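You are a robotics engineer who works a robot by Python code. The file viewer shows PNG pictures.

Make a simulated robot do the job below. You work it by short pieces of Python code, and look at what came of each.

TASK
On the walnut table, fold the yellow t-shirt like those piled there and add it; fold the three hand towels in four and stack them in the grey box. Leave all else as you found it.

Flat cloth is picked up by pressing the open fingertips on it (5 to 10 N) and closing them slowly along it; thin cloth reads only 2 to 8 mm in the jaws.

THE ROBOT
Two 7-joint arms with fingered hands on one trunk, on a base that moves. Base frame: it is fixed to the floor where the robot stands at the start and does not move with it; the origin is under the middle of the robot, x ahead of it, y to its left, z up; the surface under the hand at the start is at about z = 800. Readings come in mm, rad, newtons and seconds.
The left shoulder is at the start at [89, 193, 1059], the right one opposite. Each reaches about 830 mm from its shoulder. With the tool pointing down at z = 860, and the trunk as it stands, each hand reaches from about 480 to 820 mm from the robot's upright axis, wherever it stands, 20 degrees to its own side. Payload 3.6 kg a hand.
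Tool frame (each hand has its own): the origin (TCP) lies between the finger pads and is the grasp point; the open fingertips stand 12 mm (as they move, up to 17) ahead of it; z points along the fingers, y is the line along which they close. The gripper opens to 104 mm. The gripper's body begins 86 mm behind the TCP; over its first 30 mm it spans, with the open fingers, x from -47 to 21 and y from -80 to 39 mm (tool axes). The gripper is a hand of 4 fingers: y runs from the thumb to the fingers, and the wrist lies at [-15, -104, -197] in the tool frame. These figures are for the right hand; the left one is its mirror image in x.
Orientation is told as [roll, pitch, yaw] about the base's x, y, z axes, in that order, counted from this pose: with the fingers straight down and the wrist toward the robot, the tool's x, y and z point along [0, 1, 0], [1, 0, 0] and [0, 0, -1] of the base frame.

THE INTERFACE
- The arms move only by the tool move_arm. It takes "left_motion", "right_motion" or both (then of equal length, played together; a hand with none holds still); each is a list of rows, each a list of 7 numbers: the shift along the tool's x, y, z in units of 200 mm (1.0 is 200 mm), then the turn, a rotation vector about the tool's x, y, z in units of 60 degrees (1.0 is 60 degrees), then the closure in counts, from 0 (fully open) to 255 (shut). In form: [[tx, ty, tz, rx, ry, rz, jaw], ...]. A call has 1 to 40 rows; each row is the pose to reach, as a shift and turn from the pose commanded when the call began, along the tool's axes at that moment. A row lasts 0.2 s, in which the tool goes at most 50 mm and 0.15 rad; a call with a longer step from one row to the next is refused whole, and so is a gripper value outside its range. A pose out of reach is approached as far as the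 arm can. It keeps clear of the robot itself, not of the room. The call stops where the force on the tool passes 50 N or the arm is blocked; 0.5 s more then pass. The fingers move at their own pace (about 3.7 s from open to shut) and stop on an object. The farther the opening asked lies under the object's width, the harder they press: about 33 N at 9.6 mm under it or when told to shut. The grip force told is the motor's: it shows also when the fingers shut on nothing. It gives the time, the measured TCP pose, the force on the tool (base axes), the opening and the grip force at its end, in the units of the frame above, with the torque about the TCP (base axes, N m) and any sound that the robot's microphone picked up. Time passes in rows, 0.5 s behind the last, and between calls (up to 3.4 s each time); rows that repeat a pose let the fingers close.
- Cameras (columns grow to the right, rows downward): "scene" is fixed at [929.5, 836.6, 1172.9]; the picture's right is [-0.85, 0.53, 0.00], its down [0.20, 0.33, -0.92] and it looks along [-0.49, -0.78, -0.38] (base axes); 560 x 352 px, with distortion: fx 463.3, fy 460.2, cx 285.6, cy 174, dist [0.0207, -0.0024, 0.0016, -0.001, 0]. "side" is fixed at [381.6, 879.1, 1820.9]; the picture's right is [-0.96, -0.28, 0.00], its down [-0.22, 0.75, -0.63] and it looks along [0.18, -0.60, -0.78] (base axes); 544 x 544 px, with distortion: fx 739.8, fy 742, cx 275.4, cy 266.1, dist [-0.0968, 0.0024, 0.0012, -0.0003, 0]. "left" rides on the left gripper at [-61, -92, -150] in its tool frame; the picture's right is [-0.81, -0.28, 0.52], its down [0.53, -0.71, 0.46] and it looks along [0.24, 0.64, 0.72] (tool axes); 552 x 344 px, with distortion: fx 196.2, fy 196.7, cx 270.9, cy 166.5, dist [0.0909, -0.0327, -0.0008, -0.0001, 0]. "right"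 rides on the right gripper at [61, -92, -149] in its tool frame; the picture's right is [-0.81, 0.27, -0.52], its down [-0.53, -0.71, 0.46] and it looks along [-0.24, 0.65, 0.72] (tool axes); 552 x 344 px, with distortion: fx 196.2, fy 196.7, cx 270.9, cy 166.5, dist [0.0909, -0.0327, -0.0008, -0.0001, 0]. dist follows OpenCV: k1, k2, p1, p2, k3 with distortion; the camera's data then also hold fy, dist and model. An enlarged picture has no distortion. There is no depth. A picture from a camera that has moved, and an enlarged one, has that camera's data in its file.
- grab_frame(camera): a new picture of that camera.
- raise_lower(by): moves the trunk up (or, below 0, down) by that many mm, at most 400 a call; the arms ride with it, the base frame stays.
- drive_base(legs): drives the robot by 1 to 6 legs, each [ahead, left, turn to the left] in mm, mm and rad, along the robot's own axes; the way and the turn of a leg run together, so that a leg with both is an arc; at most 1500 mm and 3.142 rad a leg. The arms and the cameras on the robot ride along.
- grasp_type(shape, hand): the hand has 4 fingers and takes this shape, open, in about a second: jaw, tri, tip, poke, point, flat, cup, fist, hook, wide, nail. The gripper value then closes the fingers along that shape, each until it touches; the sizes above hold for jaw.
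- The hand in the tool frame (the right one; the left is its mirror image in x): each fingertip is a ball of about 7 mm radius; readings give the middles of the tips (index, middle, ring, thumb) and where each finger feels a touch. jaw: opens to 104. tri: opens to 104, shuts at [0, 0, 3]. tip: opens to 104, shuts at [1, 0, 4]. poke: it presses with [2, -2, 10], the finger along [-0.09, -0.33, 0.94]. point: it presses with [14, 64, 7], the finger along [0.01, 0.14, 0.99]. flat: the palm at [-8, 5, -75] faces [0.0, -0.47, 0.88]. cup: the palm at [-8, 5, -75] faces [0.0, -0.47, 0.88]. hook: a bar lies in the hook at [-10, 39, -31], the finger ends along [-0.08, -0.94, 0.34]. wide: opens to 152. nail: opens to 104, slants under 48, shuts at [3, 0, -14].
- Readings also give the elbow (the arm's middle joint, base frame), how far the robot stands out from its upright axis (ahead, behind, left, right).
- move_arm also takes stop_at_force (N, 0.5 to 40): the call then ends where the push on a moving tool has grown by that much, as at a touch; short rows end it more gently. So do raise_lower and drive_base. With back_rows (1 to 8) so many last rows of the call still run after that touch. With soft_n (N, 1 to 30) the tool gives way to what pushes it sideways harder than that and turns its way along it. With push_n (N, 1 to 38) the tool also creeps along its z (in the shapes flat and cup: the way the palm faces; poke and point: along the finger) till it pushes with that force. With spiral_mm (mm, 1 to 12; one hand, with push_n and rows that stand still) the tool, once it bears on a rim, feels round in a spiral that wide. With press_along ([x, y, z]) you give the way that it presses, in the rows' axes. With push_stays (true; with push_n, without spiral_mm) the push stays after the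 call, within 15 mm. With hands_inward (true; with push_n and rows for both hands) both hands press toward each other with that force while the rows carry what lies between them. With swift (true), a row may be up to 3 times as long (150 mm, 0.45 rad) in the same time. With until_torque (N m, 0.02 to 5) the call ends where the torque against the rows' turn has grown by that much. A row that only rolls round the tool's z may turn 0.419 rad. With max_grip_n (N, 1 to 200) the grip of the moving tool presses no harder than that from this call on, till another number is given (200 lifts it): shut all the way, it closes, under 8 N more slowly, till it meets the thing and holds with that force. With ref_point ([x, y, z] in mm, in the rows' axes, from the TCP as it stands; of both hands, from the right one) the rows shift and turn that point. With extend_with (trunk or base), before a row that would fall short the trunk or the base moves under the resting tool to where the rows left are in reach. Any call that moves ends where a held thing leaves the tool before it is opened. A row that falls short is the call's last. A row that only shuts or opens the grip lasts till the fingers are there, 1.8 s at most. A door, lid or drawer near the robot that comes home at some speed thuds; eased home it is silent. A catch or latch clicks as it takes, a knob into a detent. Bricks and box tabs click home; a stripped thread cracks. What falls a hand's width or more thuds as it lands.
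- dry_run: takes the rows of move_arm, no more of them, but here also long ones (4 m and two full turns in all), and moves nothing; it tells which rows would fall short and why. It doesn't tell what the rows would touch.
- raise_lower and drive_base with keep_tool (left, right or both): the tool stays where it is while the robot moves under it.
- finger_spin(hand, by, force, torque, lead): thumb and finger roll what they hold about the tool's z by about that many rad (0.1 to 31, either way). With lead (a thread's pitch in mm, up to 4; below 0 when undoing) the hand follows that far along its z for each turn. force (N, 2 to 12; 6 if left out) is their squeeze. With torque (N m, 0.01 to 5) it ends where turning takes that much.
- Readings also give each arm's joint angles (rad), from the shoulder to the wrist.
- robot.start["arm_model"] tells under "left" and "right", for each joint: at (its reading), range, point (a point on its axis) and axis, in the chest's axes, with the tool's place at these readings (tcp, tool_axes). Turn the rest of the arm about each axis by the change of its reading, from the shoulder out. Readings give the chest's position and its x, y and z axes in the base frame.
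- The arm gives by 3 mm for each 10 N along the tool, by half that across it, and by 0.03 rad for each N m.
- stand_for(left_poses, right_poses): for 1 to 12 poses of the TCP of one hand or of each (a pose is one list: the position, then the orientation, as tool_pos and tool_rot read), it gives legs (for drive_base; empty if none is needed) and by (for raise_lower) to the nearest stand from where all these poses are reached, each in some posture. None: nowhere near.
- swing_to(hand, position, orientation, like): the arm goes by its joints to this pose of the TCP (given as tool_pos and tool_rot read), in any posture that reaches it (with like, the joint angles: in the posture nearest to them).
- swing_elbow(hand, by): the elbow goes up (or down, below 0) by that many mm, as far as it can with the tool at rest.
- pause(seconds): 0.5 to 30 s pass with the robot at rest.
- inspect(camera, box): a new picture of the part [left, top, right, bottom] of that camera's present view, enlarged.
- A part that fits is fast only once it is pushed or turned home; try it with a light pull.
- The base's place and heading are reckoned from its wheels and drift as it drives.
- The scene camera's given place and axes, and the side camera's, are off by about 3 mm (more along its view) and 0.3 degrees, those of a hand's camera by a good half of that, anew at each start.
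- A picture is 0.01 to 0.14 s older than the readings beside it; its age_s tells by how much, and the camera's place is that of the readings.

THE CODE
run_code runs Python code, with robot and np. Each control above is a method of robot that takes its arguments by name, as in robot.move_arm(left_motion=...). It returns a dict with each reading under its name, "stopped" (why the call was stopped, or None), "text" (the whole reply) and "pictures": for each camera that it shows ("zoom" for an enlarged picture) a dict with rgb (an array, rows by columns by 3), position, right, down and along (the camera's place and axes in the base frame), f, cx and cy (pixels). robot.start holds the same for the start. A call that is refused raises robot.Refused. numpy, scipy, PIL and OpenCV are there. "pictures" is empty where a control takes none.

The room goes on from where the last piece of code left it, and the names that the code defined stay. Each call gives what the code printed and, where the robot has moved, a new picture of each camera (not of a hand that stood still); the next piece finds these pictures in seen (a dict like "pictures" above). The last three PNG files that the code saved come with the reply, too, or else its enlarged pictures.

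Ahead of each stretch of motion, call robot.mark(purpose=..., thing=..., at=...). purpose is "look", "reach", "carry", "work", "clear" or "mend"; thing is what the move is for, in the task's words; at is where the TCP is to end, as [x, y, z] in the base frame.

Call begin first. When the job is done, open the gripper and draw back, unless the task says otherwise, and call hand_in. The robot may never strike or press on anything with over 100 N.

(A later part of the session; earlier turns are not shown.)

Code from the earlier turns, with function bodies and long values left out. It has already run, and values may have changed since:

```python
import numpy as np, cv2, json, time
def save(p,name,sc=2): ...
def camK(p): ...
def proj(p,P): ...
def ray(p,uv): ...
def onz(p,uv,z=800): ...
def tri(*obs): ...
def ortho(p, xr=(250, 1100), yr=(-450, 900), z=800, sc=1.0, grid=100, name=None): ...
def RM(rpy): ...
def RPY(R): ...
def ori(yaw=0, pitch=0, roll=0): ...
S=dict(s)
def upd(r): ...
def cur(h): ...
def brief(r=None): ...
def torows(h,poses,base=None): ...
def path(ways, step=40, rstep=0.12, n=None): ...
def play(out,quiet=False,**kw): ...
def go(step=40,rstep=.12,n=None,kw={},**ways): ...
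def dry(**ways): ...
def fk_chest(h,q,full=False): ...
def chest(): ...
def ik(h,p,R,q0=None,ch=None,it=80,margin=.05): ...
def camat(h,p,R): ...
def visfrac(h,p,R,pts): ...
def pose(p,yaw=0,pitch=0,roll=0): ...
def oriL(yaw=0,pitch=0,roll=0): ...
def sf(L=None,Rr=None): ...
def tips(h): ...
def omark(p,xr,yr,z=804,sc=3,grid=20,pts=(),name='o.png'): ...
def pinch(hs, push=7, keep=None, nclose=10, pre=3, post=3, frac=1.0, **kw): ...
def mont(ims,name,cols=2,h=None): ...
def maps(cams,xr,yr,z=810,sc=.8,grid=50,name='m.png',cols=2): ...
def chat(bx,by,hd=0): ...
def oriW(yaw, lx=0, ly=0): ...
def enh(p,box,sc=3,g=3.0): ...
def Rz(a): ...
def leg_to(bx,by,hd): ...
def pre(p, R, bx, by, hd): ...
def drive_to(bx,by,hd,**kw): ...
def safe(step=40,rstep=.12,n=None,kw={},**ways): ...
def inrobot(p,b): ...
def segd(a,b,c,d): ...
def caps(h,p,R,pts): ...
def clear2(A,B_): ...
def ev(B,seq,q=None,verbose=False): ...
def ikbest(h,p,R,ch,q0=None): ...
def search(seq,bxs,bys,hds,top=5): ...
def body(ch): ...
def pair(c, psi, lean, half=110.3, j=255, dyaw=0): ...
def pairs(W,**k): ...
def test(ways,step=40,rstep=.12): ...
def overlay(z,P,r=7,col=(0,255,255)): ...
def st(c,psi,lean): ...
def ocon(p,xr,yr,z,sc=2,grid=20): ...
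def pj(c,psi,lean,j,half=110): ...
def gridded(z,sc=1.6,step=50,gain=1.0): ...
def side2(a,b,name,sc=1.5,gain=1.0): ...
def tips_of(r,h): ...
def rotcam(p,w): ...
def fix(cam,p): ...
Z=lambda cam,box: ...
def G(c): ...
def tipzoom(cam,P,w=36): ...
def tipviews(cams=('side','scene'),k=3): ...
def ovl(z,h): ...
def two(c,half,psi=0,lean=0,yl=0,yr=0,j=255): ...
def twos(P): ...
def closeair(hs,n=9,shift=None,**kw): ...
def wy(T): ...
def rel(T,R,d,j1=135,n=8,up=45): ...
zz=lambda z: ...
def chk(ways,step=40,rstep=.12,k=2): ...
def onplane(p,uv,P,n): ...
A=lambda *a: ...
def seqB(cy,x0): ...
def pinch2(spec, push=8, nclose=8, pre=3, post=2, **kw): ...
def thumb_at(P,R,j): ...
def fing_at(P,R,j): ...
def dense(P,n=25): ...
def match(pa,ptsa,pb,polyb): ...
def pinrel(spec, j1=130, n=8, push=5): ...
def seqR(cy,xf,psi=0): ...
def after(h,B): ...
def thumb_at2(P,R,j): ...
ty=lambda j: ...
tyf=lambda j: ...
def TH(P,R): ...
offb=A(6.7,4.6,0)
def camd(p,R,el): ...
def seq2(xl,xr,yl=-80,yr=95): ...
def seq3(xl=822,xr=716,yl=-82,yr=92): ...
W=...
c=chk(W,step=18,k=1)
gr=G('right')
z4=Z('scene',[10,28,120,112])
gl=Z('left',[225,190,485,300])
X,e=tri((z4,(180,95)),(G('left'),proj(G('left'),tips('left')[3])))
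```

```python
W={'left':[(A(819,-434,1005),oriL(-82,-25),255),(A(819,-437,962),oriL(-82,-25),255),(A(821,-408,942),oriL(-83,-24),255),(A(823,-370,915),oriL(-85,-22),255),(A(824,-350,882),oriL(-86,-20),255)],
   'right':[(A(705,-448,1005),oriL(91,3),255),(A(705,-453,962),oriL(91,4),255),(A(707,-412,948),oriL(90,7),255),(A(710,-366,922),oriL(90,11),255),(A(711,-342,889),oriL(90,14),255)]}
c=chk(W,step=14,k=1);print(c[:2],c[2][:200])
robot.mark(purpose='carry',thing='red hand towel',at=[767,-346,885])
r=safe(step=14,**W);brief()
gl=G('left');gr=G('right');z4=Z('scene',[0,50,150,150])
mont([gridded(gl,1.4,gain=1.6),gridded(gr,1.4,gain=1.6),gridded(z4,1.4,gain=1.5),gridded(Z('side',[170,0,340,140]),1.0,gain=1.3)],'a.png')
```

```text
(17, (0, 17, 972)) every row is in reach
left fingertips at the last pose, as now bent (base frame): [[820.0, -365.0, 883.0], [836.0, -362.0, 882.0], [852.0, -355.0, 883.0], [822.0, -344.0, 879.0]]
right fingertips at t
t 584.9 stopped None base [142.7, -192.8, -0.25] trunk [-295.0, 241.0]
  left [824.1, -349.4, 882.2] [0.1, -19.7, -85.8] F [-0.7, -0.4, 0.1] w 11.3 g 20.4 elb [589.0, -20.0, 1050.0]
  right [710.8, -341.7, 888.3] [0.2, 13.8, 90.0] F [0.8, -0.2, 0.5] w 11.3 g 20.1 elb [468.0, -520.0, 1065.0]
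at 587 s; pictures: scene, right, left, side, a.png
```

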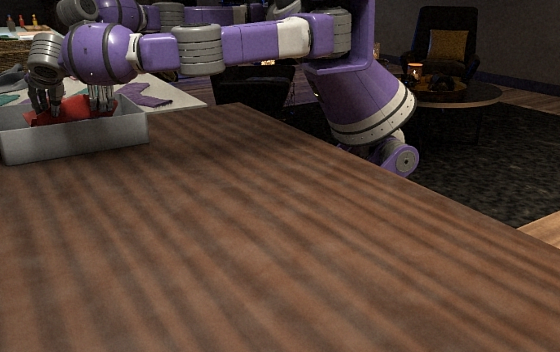

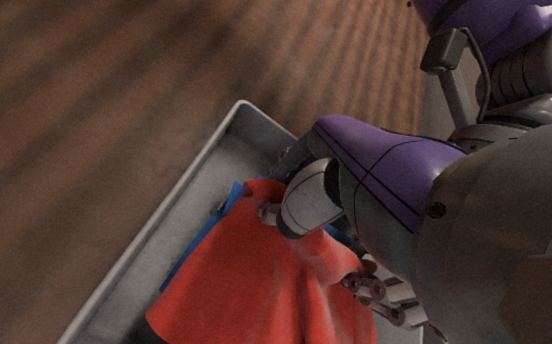

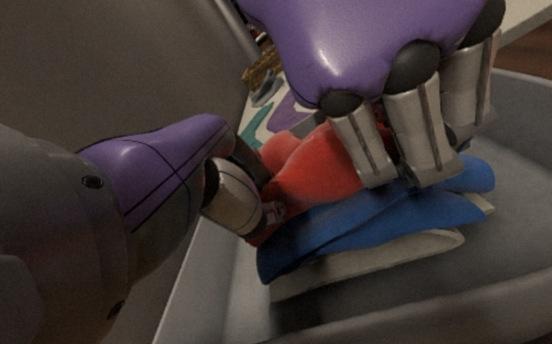

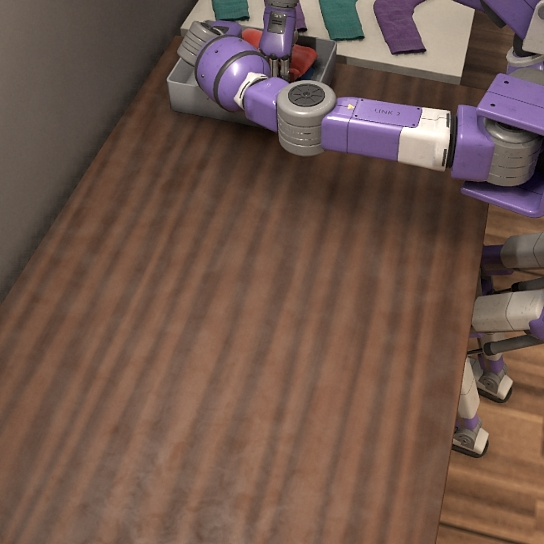

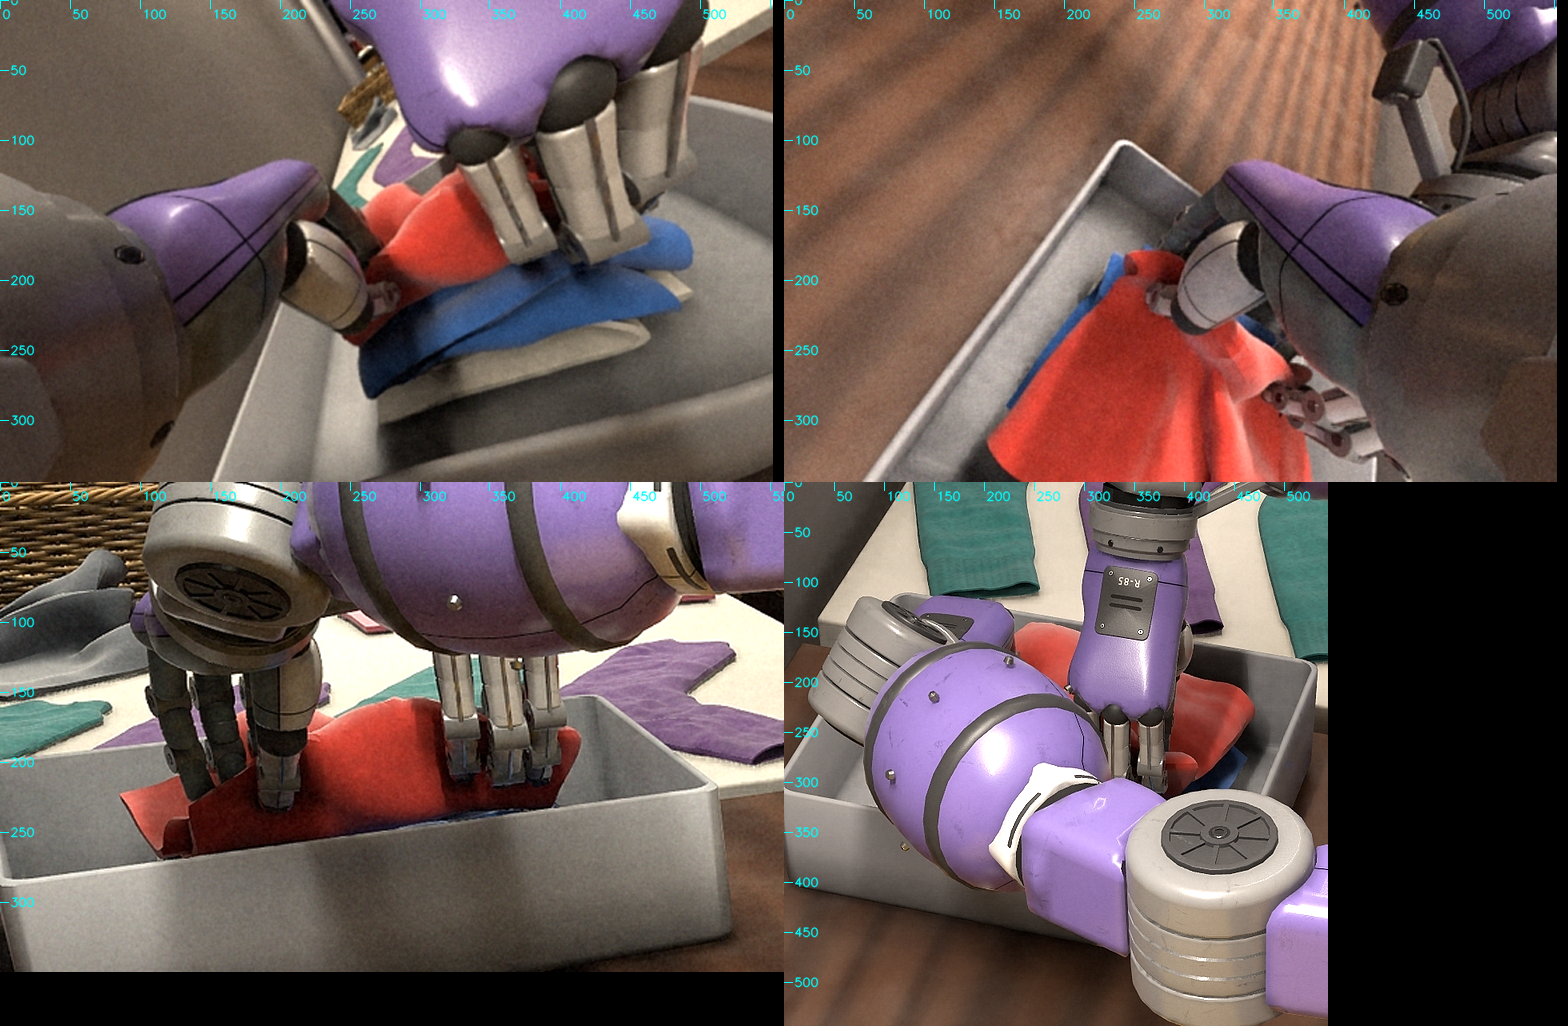

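```python
robot.mark(purpose='clear',thing='red hand towel',at=[767,-320,950])
out={}
for h in('left','right'):
    p,R=cur(h);yw={'left':-86,'right':90}[h];pt0={'left':-20,'right':14}[h]
    o=[(p+A(0,12*i/6,0),R,255+(170-255)*i/6) for i in range(1,7)]
    R2=oriL(yw,0 if h=='left' else -2)
    o+=[(p+A(0,16,0),oriL(yw,pt0*.66),170),(p+A(0,21,-2),oriL(yw,pt0*.33),170),(p+A(0,26,-4),R2,170),(p+A(0,28,-5),R2,170)]
    o+=[(p+A(0,28,6),R2,170),(p+A(0,28,30),R2,170),(p+A(0,28,60),R2,170)]
    out[h]=o
r=play(out,quiet=True);brief()
W={'left':[(A(800,-230,975),oriL(-80,-8),150),(A(720,-20,990),oriL(-60,-12),110),(A(690,60,990),oriL(-55,-14),90)],
   'right':[(A(722,-365,965),oriL(80,-4),165),(A(755,-450,972),oriL(62,-8),155),(A(762,-475,972),oriL(55,-10),150)]}
c=chk(W,step=30,k=1);print(c[:2],c[2][:200])
robot.mark(purpose='reach',thing='red hand towel corner',at=[762,-475,972])
r=safe(step=30,**W);brief()
z3=Z('side',[190,5,330,115]);z4=Z('scene',[10,70,140,150]);zr2=Z('right',[120,110,300,260]);zr1=Z('right',[195,170,295,260])
mont([gridded(z3,1.4,gain=1.3),gridded(z4,1.4,gain=1.3),gridded(zr2,1.4,gain=1.5),gridded(zr1,1.4,gain=1.5)],'a.png')
```

```text
t 590.3 stopped None base [142.7, -192.9, -0.25] trunk [-295.0, 241.0]
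  left [824.7, -321.1, 941.7] [-0.2, -0.4, -86.1] F [-0.4, -0.3, 0.2] w 32.9 g 0.0 elb [582.0, -73.0, 1113.0]
  right [711.1, -313.7, 947.9] [0.0, -1.9, 89.9] F [0.4, 0.2, 0.0] w 32.7 g 0.1 elb [465.0, -528.0, 1071.0]
(16, (1, 21, 995)) every row is in reach
left fingertips at the last pose, as now bent (base frame): [[698.0, 35.0, 994.0], [711.0, 46.0, 993.0], [724.0, 55.0, 997.0], [674.0, 79.0, 982.0]]
right fingertips at the last 
t 594.6 stopped None base [142.7, -192.8, -0.25] trunk [-295.0, 241.0]
  left [688.5, 59.5, 990.7] [0.4, -14.0, -55.1] F [-0.4, -0.2, -0.3] w 67.4 g 0.2 elb [356.0, 279.0, 1061.0]
  right [761.8, -474.9, 972.7] [0.0, -9.9, 54.9] F [0.0, 0.1, -0.1] w 40.9 g 0.1 elb [417.0, -603.0, 1072.0]
at 595 s; pictures: scene, right, left, side, a.png
```

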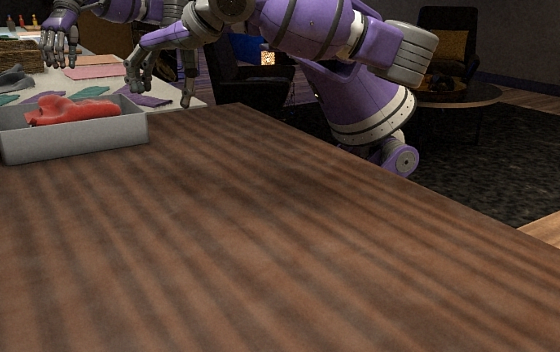

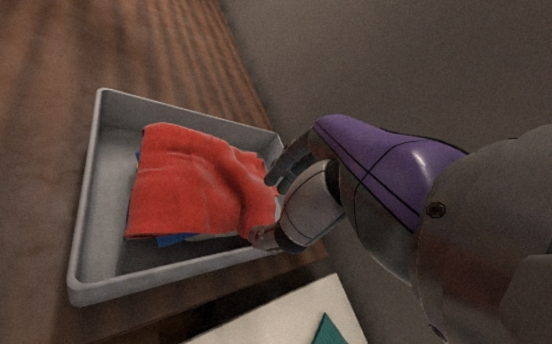

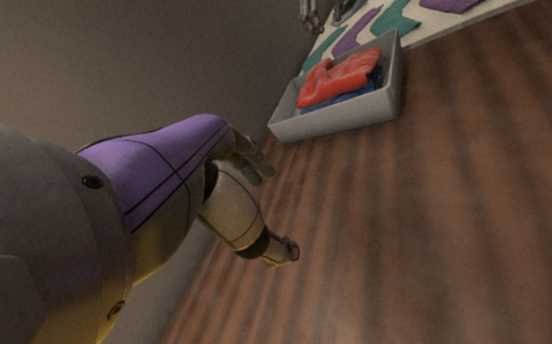

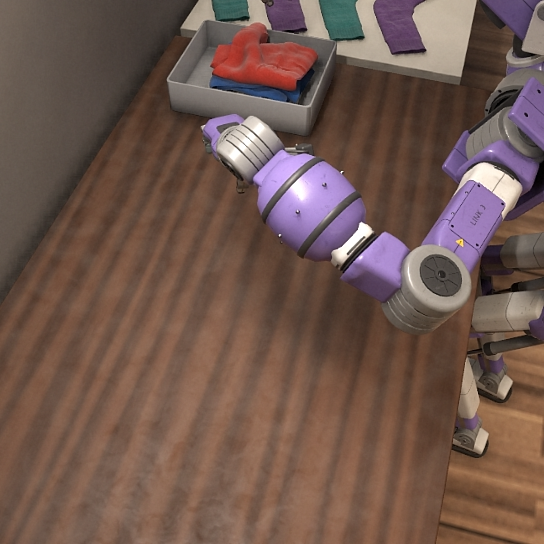

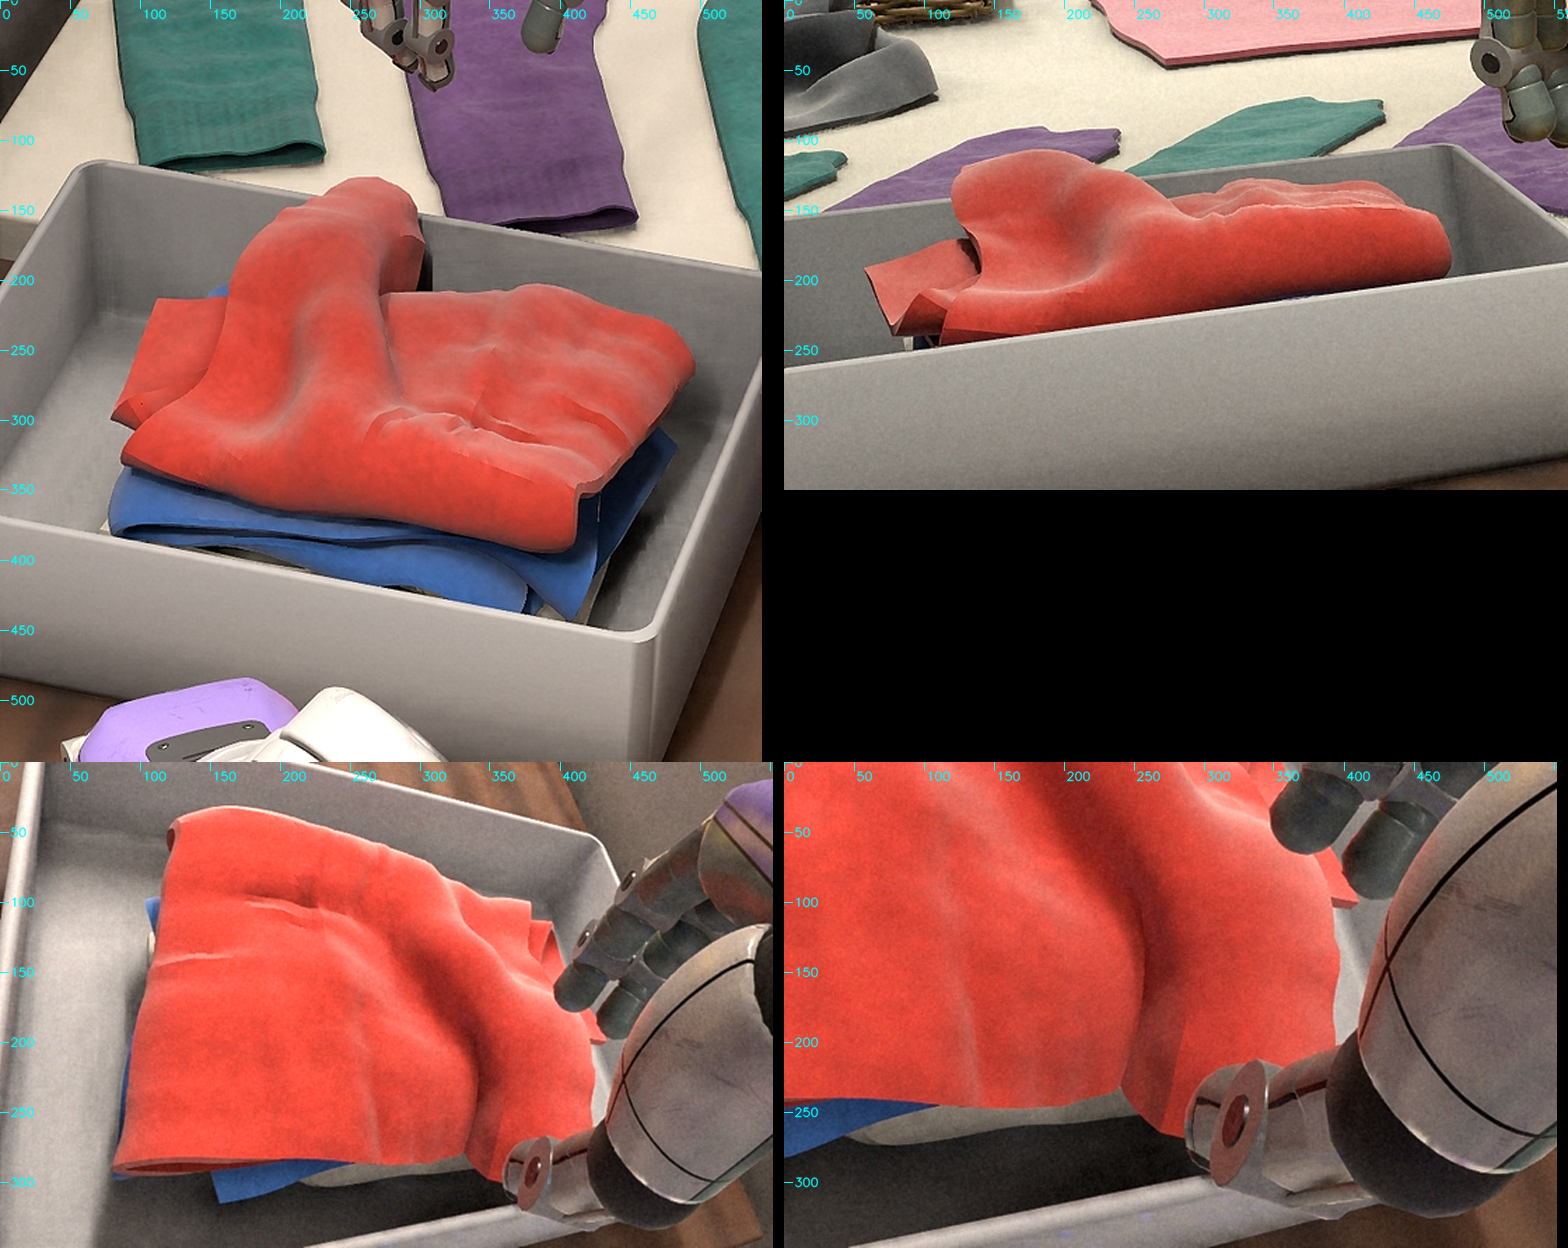

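```python
b=S['robot x, y, heading'];ch=chat(b[0],b[1],np.degrees(b[2]));q0=np.array(S['right_joint angles'])
best=None
for x,y,z,yw,pt in[(785,-555,950,55,-28),(780,-555,950,50,-28),(790,-550,950,45,-28),(770,-555,950,55,-28),(800,-545,955,40,-25)]:
    p=A(x,y,z);R=oriL(yw,pt);qq,e,er,pts=ikbest('right',p,R,ch,q0);c=p+R@A(61,-92,-149);d=A(825,-465,885)-c;d2=p-c
    print((x,y,z,yw,pt),round(e),camd(p,R,pts[3]),np.round(c),'az',round(np.degrees(np.arctan2(d[1],d[0]))),'az tcp',round(np.degrees(np.arctan2(d2[1],d2[0]))))
robot.mark(purpose='look',thing='red hand towel corner',at=[778,-558,950])
r=safe(step=25,right=[(A(778,-558,950),oriL(52,-28),150)]);brief()
gr=G('right');uv=proj(gr,A(825,-455,885));print(uv)
zr3=Z('right',[uv[0]-48,uv[1]-35,uv[0]+48,uv[1]+30]);zr4=Z('right',[110,90,280,230])
side2(zr3,zr4,'a.png',sc=1.6,gain=1.6)
```

```text
(785, -555, 950, 55, -28) 0 (53, 73) [ 648. -644. 1038.] az 45 az tcp 33
(780, -555, 950, 50, -28) 0 (66, 62) [ 636. -632. 1038.] az 41 az tcp 28
(790, -550, 950, 45, -28) 0 (74, 53) [ 640. -614. 1038.] az 39 az tcp 23
(770, -555, 950, 55, -28) 0 (58, 70) [ 633. -644. 1038.] az 43 az tcp 33
(800, -545, 955, 40, -25) 0 (80, 44) [ 649. -592. 1051.] az 36 az tcp 17
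t 595.9 stopped None base [142.7, -192.8, -0.25] trunk [-295.0, 241.0]
  left [688.6, 59.7, 990.7] [0.4, -14.0, -55.1] F [-0.2, -0.3, -0.3] w 67.4 g 0.1 elb [356.0, 279.0, 1061.0]
  right [778.0, -557.5, 949.7] [0.0, -28.0, 52.3] F [-0.2, 0.9, 0.2] w 40.9 g 0.1 elb [409.0, -609.0, 1037.0]
[230.77340035 182.43473429]
at 596 s; pictures: scene, right, side, a.png
```

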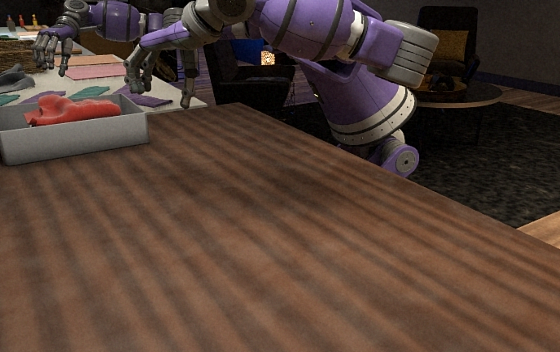

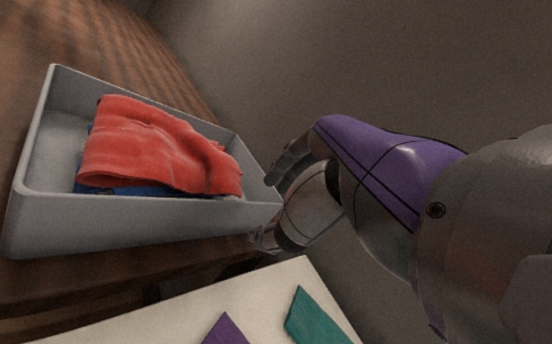

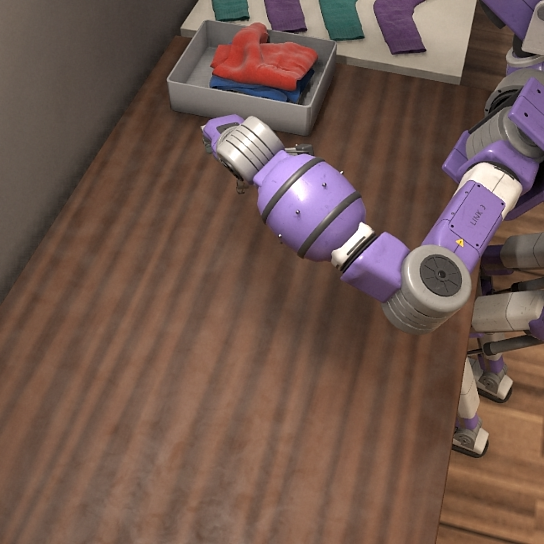

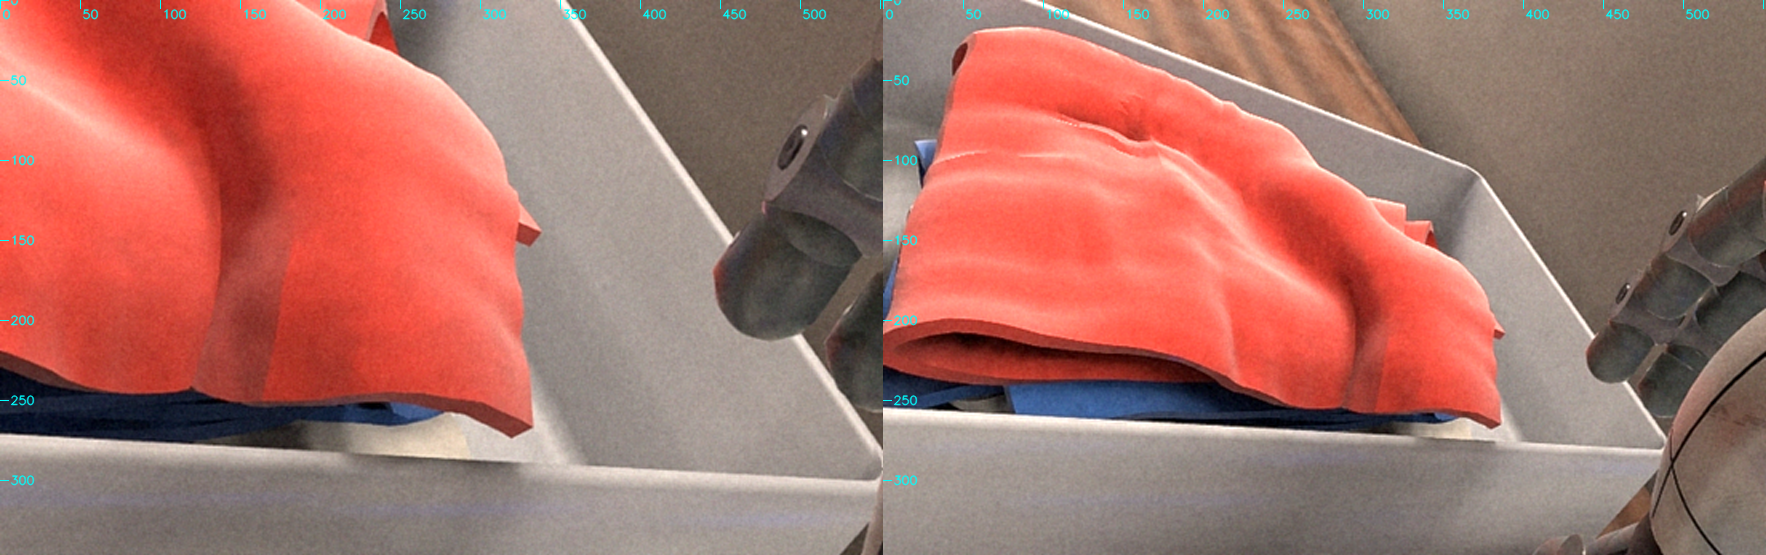

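```python
z3=Z('side',[205,10,315,95]);z4=Z('scene',[15,80,100,135]);gl=Z('left',[285,40,395,115])
def epi(pa,uv,pb,zs=(860,870,880,890,900,910,920)):
    C,v_=ray(pa,uv);P=np.array([C+v_*(z-C[2])/v_[2] for z in zs]);return P,proj(pb,P)
ims=[]
for pb,off_ in((z3,offb),(z4,offb),(gl,0*offb)):
    im=cv2.convertScaleAbs(pb['rgb'],alpha=1.4).copy()
    for uv,col in(((330,265),(0,255,255)),((120,243),(0,255,0)),((318,118),(255,255,0))):
        P,_=epi(zr3,uv,pb);U=proj(pb,P+off_)
        for k,u in enumerate(U): cv2.circle(im,(int(u[0]),int(u[1])),2+(k==0),col,-1)
        if pb is z3: print(uv,np.round(P).tolist())
    ims.append(gridded({'rgb':im},1.45))
mont(ims,'a.png')
```

```text
(330, 265) [[863.0, -458.0, 860.0], [850.0, -468.0, 870.0], [838.0, -478.0, 880.0], [825.0, -489.0, 890.0], [812.0, -499.0, 900.0], [800.0, -509.0, 910.0], [787.0, -519.0, 920.0]]
(120, 243) [[790.0, -455.0, 860.0], [782.0, -466.0, 870.0], [773.0, -476.0, 880.0], [764.0, -486.0, 890.0], [756.0, -497.0, 900.0], [747.0, -507.0, 910.0], [739.0, -517.0, 920.0]]
(318, 118) [[900.0, -379.0, 860.0], [885.0, -394.0, 870.0], [870.0, -408.0, 880.0], [856.0, -423.0, 890.0], [841.0, -438.0, 900.0], [826.0, -452.0, 910.0], [811.0, -467.0, 920.0]]
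at 596 s; pictures: a.png
```

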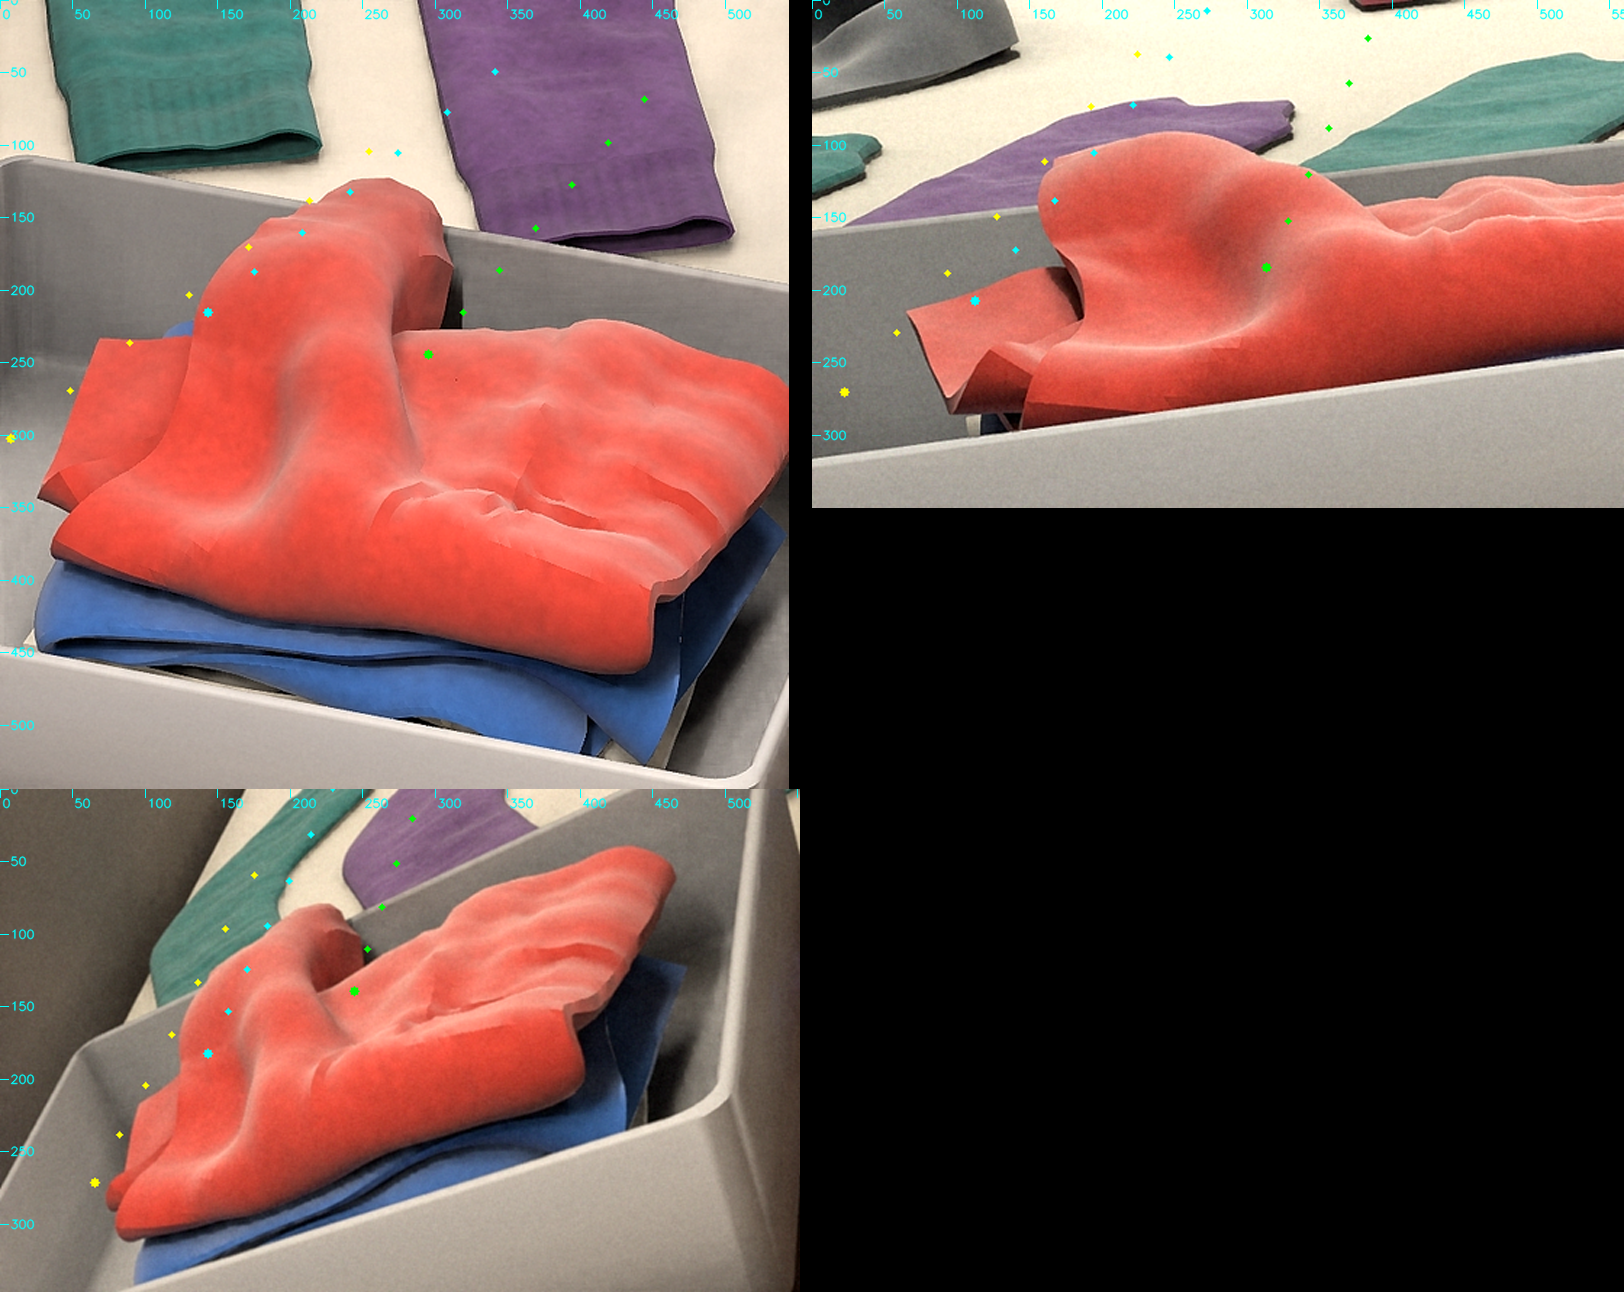

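```python
zr5=Z('right',[60,140,260,215])
side2(zr2,zr5,'a.png',sc=1.6,gain=1.6)
print(zr2['position'],zr5['position'])
print('L1 edge');match(zr4,[(15,207),(50,200),(100,207),(150,216),(200,228),(250,250),(293,255),(330,258)],zr2,[(82,290),(110,283),(160,284),(230,284),(280,287),(333,282),(360,299),(375,303)])
print('L2 edge');match(zr4,[(10,228),(50,236),(100,238)],zr2,[(82,292),(110,293),(160,290),(230,285)])
print('blue corner',tri((zr4,(82,259)),(zr2,(157,314))))
```

```text
[ 645.  -534.1 1104.1] [ 637.  -639.2 1038.4]
L1 edge
(15, 207) [ 671. -449.  868.] 0.0 [ 94. 287.]
(50, 200) [ 680. -452.  876.] 0.3 [122. 283.]
(100, 207) [ 695. -455.  878.] 0.6 [160. 284.]
(150, 216) [ 714. -458.  879.] 0.1 [207. 284.]
(200, 228) [ 735. -461.  877.] 0.0 [251. 285.]
(250, 250) [ 765. -461.  866.] 0.2 [298. 285.]
(293, 255) [ 788. -463.  867.] 0.2 [335. 283.]
(330, 258) [ 795. -481.  884.] 0.0 [369. 301.]
L2 edge
(10, 228) [ 673. -447.  854.] 0.1 [ 94. 292.]
(50, 236) [ 686. -448.  852.] 0.1 [127. 292.]
(100, 238) [ 702. -450.  856.] 0.3 [166. 290.]
blue corner (array([ 697.11518544, -460.2902625 ,  852.54039469]), [0.9649190447245255, 0.9649190447246138])
at 596 s; pictures: a.png
```

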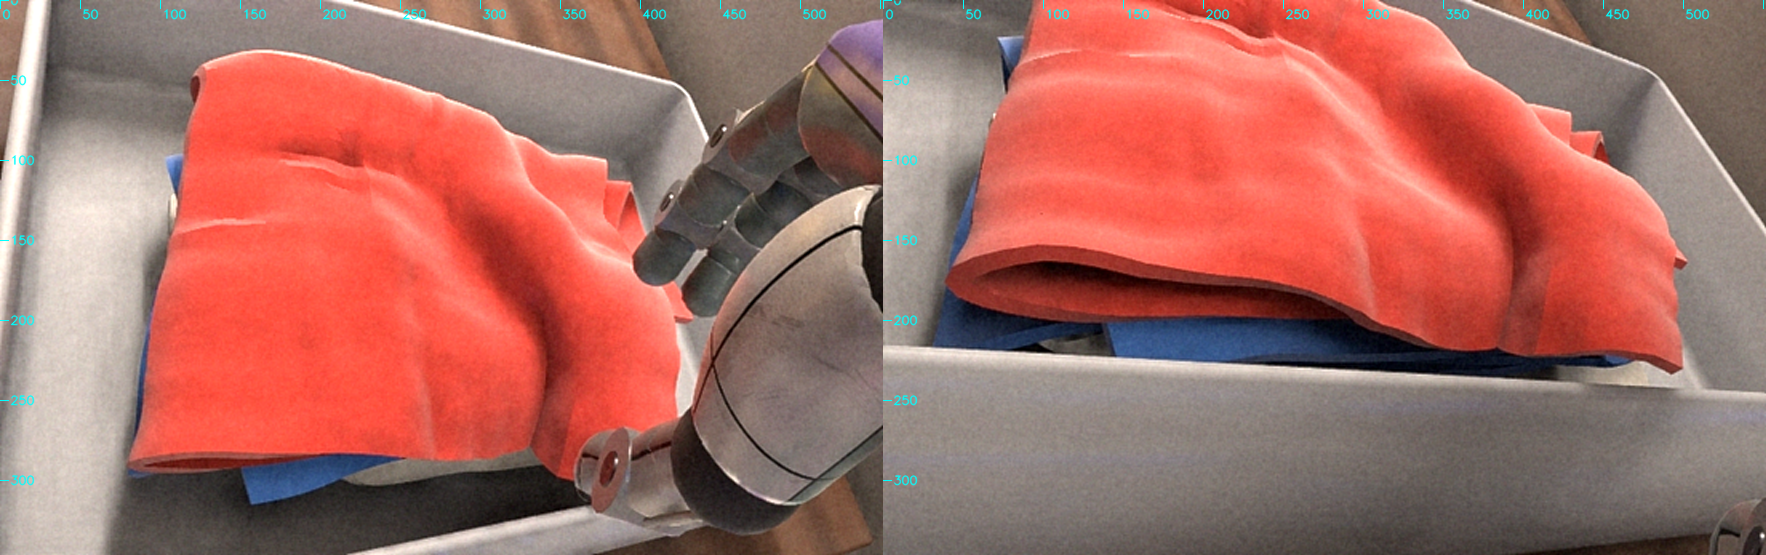

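```python
za=Z('scene',[18,88,68,122]);zb=Z('side',[208,18,278,78]);zc_=Z('right',[195,160,255,205])
mont([gridded(za,1.5,gain=2.2),gridded(zc_,1.5,gain=2.2),gridded(zb,1.3,gain=1.6)],'a.png')
```

```text
at 596 s; pictures: a.png
```

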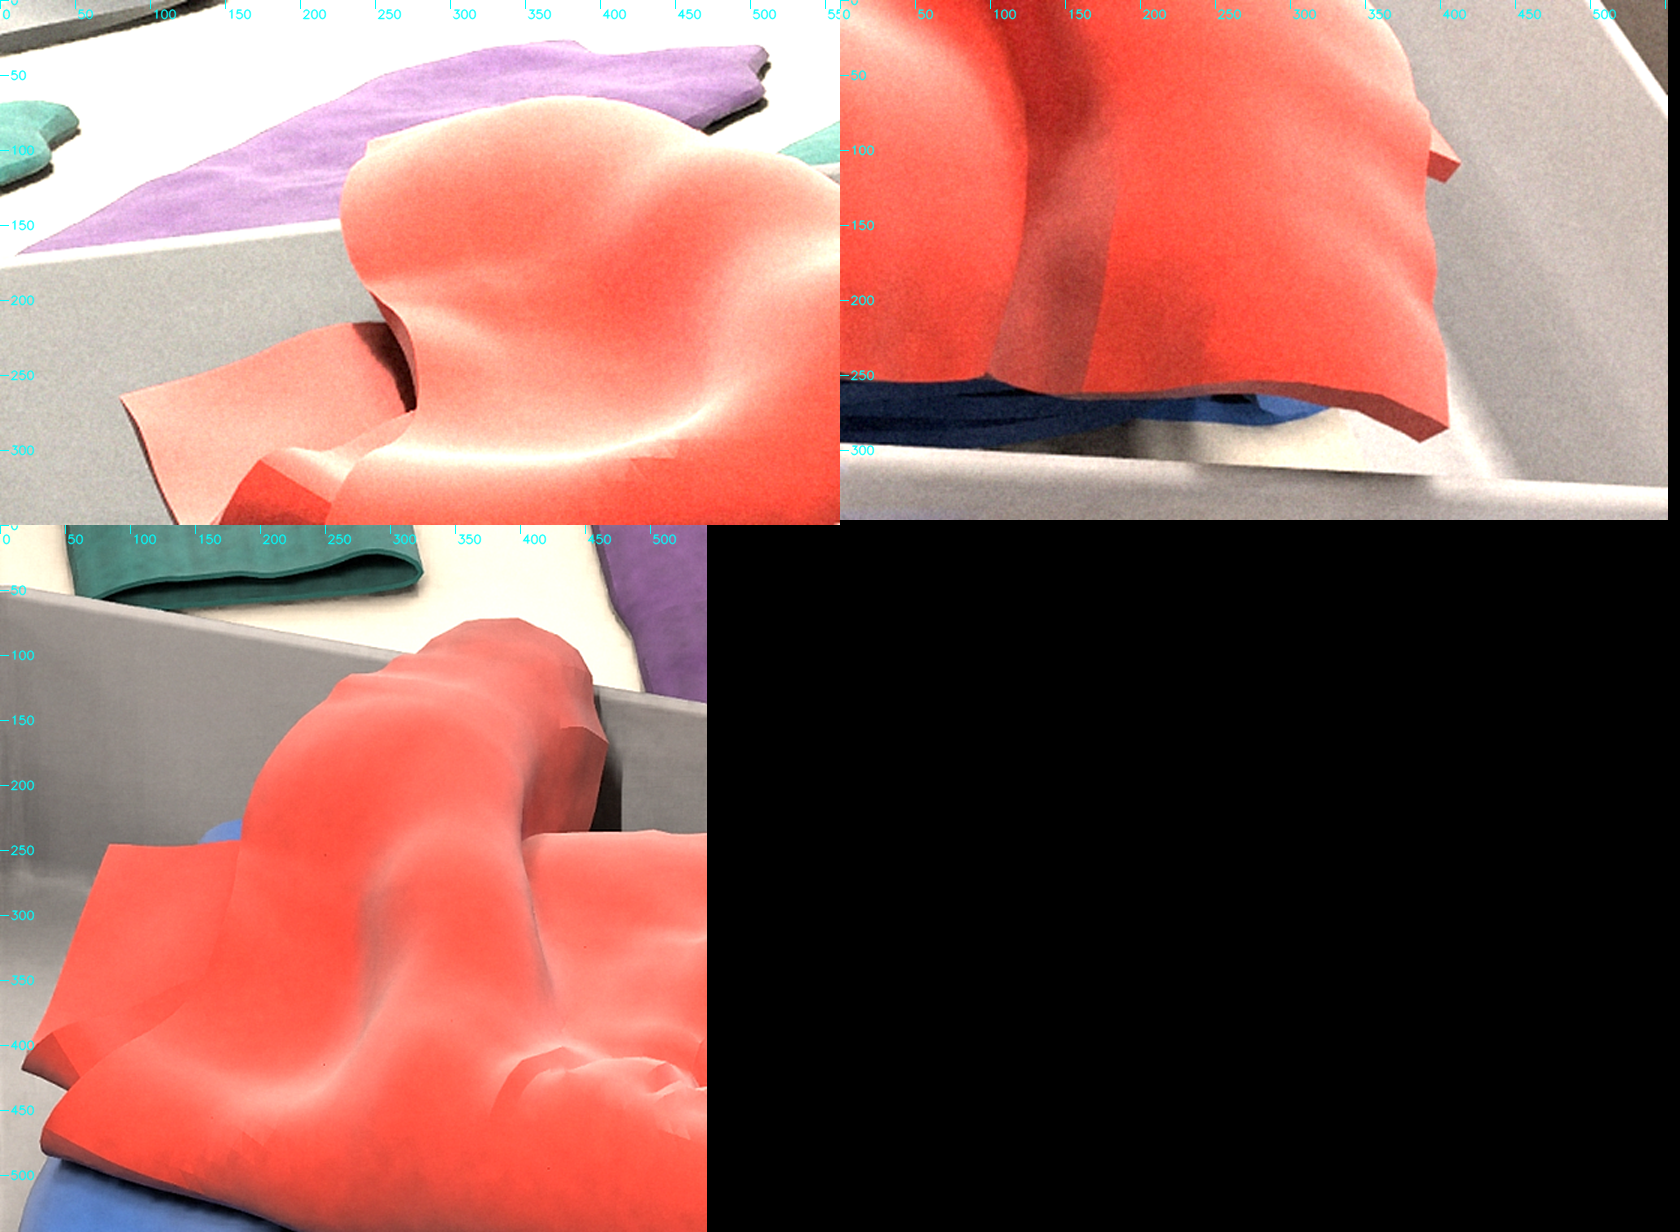

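```python
j=150;fg=A(-2,(104*(1-j/255)+15)/2,4)
def FG(P,R): return (np.array(P,float)-R@fg,R,j)
Rf=oriL(5,16)
WS=[FG(A(795,-490,960),oriL(28,-4)),FG(A(800,-446,925),Rf),FG(A(803,-445,900),Rf),FG(A(812,-443,879),Rf),FG(A(830,-439,878),Rf),FG(A(852,-434,882),Rf),FG(A(866,-432,888),Rf),FG(A(866,-432,925),Rf)]
c=chk({'right':WS},step=12,k=1);print(c[:2],c[2][:300])
for w in WS: print(np.round(w[0]),np.round(w[0]+w[1]@A(0,-29,2.5)))
robot.mark(purpose='work',thing='red hand towel corner',at=np.round(WS[-2][0]).tolist())
r=safe(step=25,right=WS[:2]);r=safe(step=10,right=WS[2:]);brief()
z3=Z('side',[190,5,330,115]);z4=Z('scene',[10,70,140,150]);gr=G('right');gl=Z('left',[285,20,405,115])
mont([gridded(z3,1.4,gain=1.3),gridded(z4,1.4,gain=1.3),gridded(gr,1.4,gain=1.5),gridded(gl,1.4,gain=1.3)],'a.png')
```

```text
(25, (20, 119, 970)) right hand would fall short: row 20, 21, 22, 23, 24, 25 (row 20: the arm is stretched; short by 14.0 mm and 0.0 rad; no clear posture reaches the last pose from here; it does with the base 100.0 mm ahead and 0.0 to the left; it does with the tool turned by [0.384, -0.332, -0.105] rad about the base 
[ 768. -502.  962.] [ 743. -515.  957.]
[ 773. -446.  937.] [ 745. -449.  942.]
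[ 776. -445.  912.] [ 748. -448.  917.]
[ 785. -443.  891.] [ 757. -446.  896.]
[ 803. -439.  890.] [ 775. -442.  895.]
[ 825. -434.  894.] [ 797. -437.  899.]
[ 839. -432.  900.] [ 811. -435.  905.]
[ 839. -432.  937.] [ 811. -435.  942.]
Traceback (most recent call last):
  File "code286", line 8, in <module>
    r=safe(step=25,right=WS[:2]);r=safe(step=10,right=WS[2:]);brief()
                                   ~~~~^^^^^^^^^^^^^^^^^^^^^^
  File "code31", line 22, in safe
    raise RuntimeError(r['text'])
RuntimeError: right hand would fall short: row 10, 11, 12, 13, 14, 15, 16 (row 10: the arm is stretched; short by 6.0 mm and 0.0 rad; no clear posture reaches the last pose from here; it does with the base 100.0 mm ahead and 0.0 to the left; it does with the tool turned by [0.384, -0.332, -0.105] rad about the base axes; with extend_with the robot looks for a place from which the rows are in reach)
right fingertips at the last pose, as now bent (base frame): [[865.0, -424.0, 926.0], [866.0, -441.0, 926.0], [869.0, -457.0, 928.0], [811.0, -435.0, 942.0]]
at 598 s; pictures: scene, right, side
```

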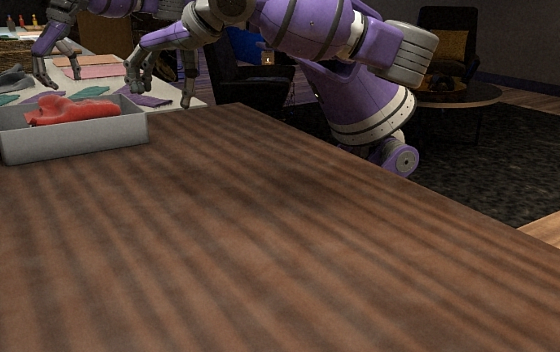

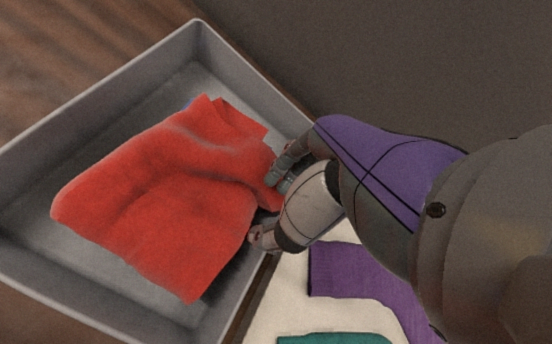

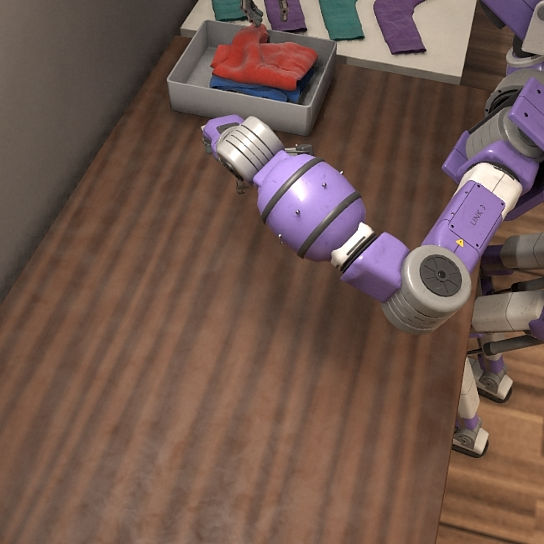

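```python
WS=[FG(A(803,-445,900),oriL(5,14)),FG(A(812,-443,879),oriL(5,11)),FG(A(830,-439,878),oriL(4,7)),FG(A(852,-434,882),oriL(2,3)),FG(A(866,-432,888),oriL(0,0)),FG(A(860,-432,925),oriL(0,-3))]
c=chk({'right':WS},step=10,k=1);print(c[:2],c[2][:300])
r=safe(step=10,right=WS);brief()
z3=Z('side',[190,5,330,115]);z4=Z('scene',[10,70,140,150]);gr=G('right');gl=Z('left',[285,20,405,115])
mont([gridded(z3,1.4,gain=1.3),gridded(z4,1.4,gain=1.3),gridded(gr,1.4,gain=1.5),gridded(gl,1.4,gain=1.3)],'a.png')
```

```text
(16, (0, 208, 996)) every row is in reach
right fingertips at the last pose, as now bent (base frame): [[859.0, -424.0, 925.0], [860.0, -441.0, 925.0], [859.0, -457.0, 928.0], [803.0, -430.0, 923.0]]
t 602.2 stopped None base [142.7, -192.8, -0.25] trunk [-295.0, 241.0]
  left [688.5, 59.5, 990.6] [0.4, -14.0, -55.1] F [-0.4, -0.4, -0.3] w 67.4 g 0.0 elb [356.0, 279.0, 1063.0]
  right [831.1, -430.3, 928.1] [0.2, -3.2, 0.0] F [0.2, -0.2, 0.1] w 41.6 g 0.1 elb [449.0, -555.0, 1095.0]
at 602 s; pictures: scene, right, side, a.png
```

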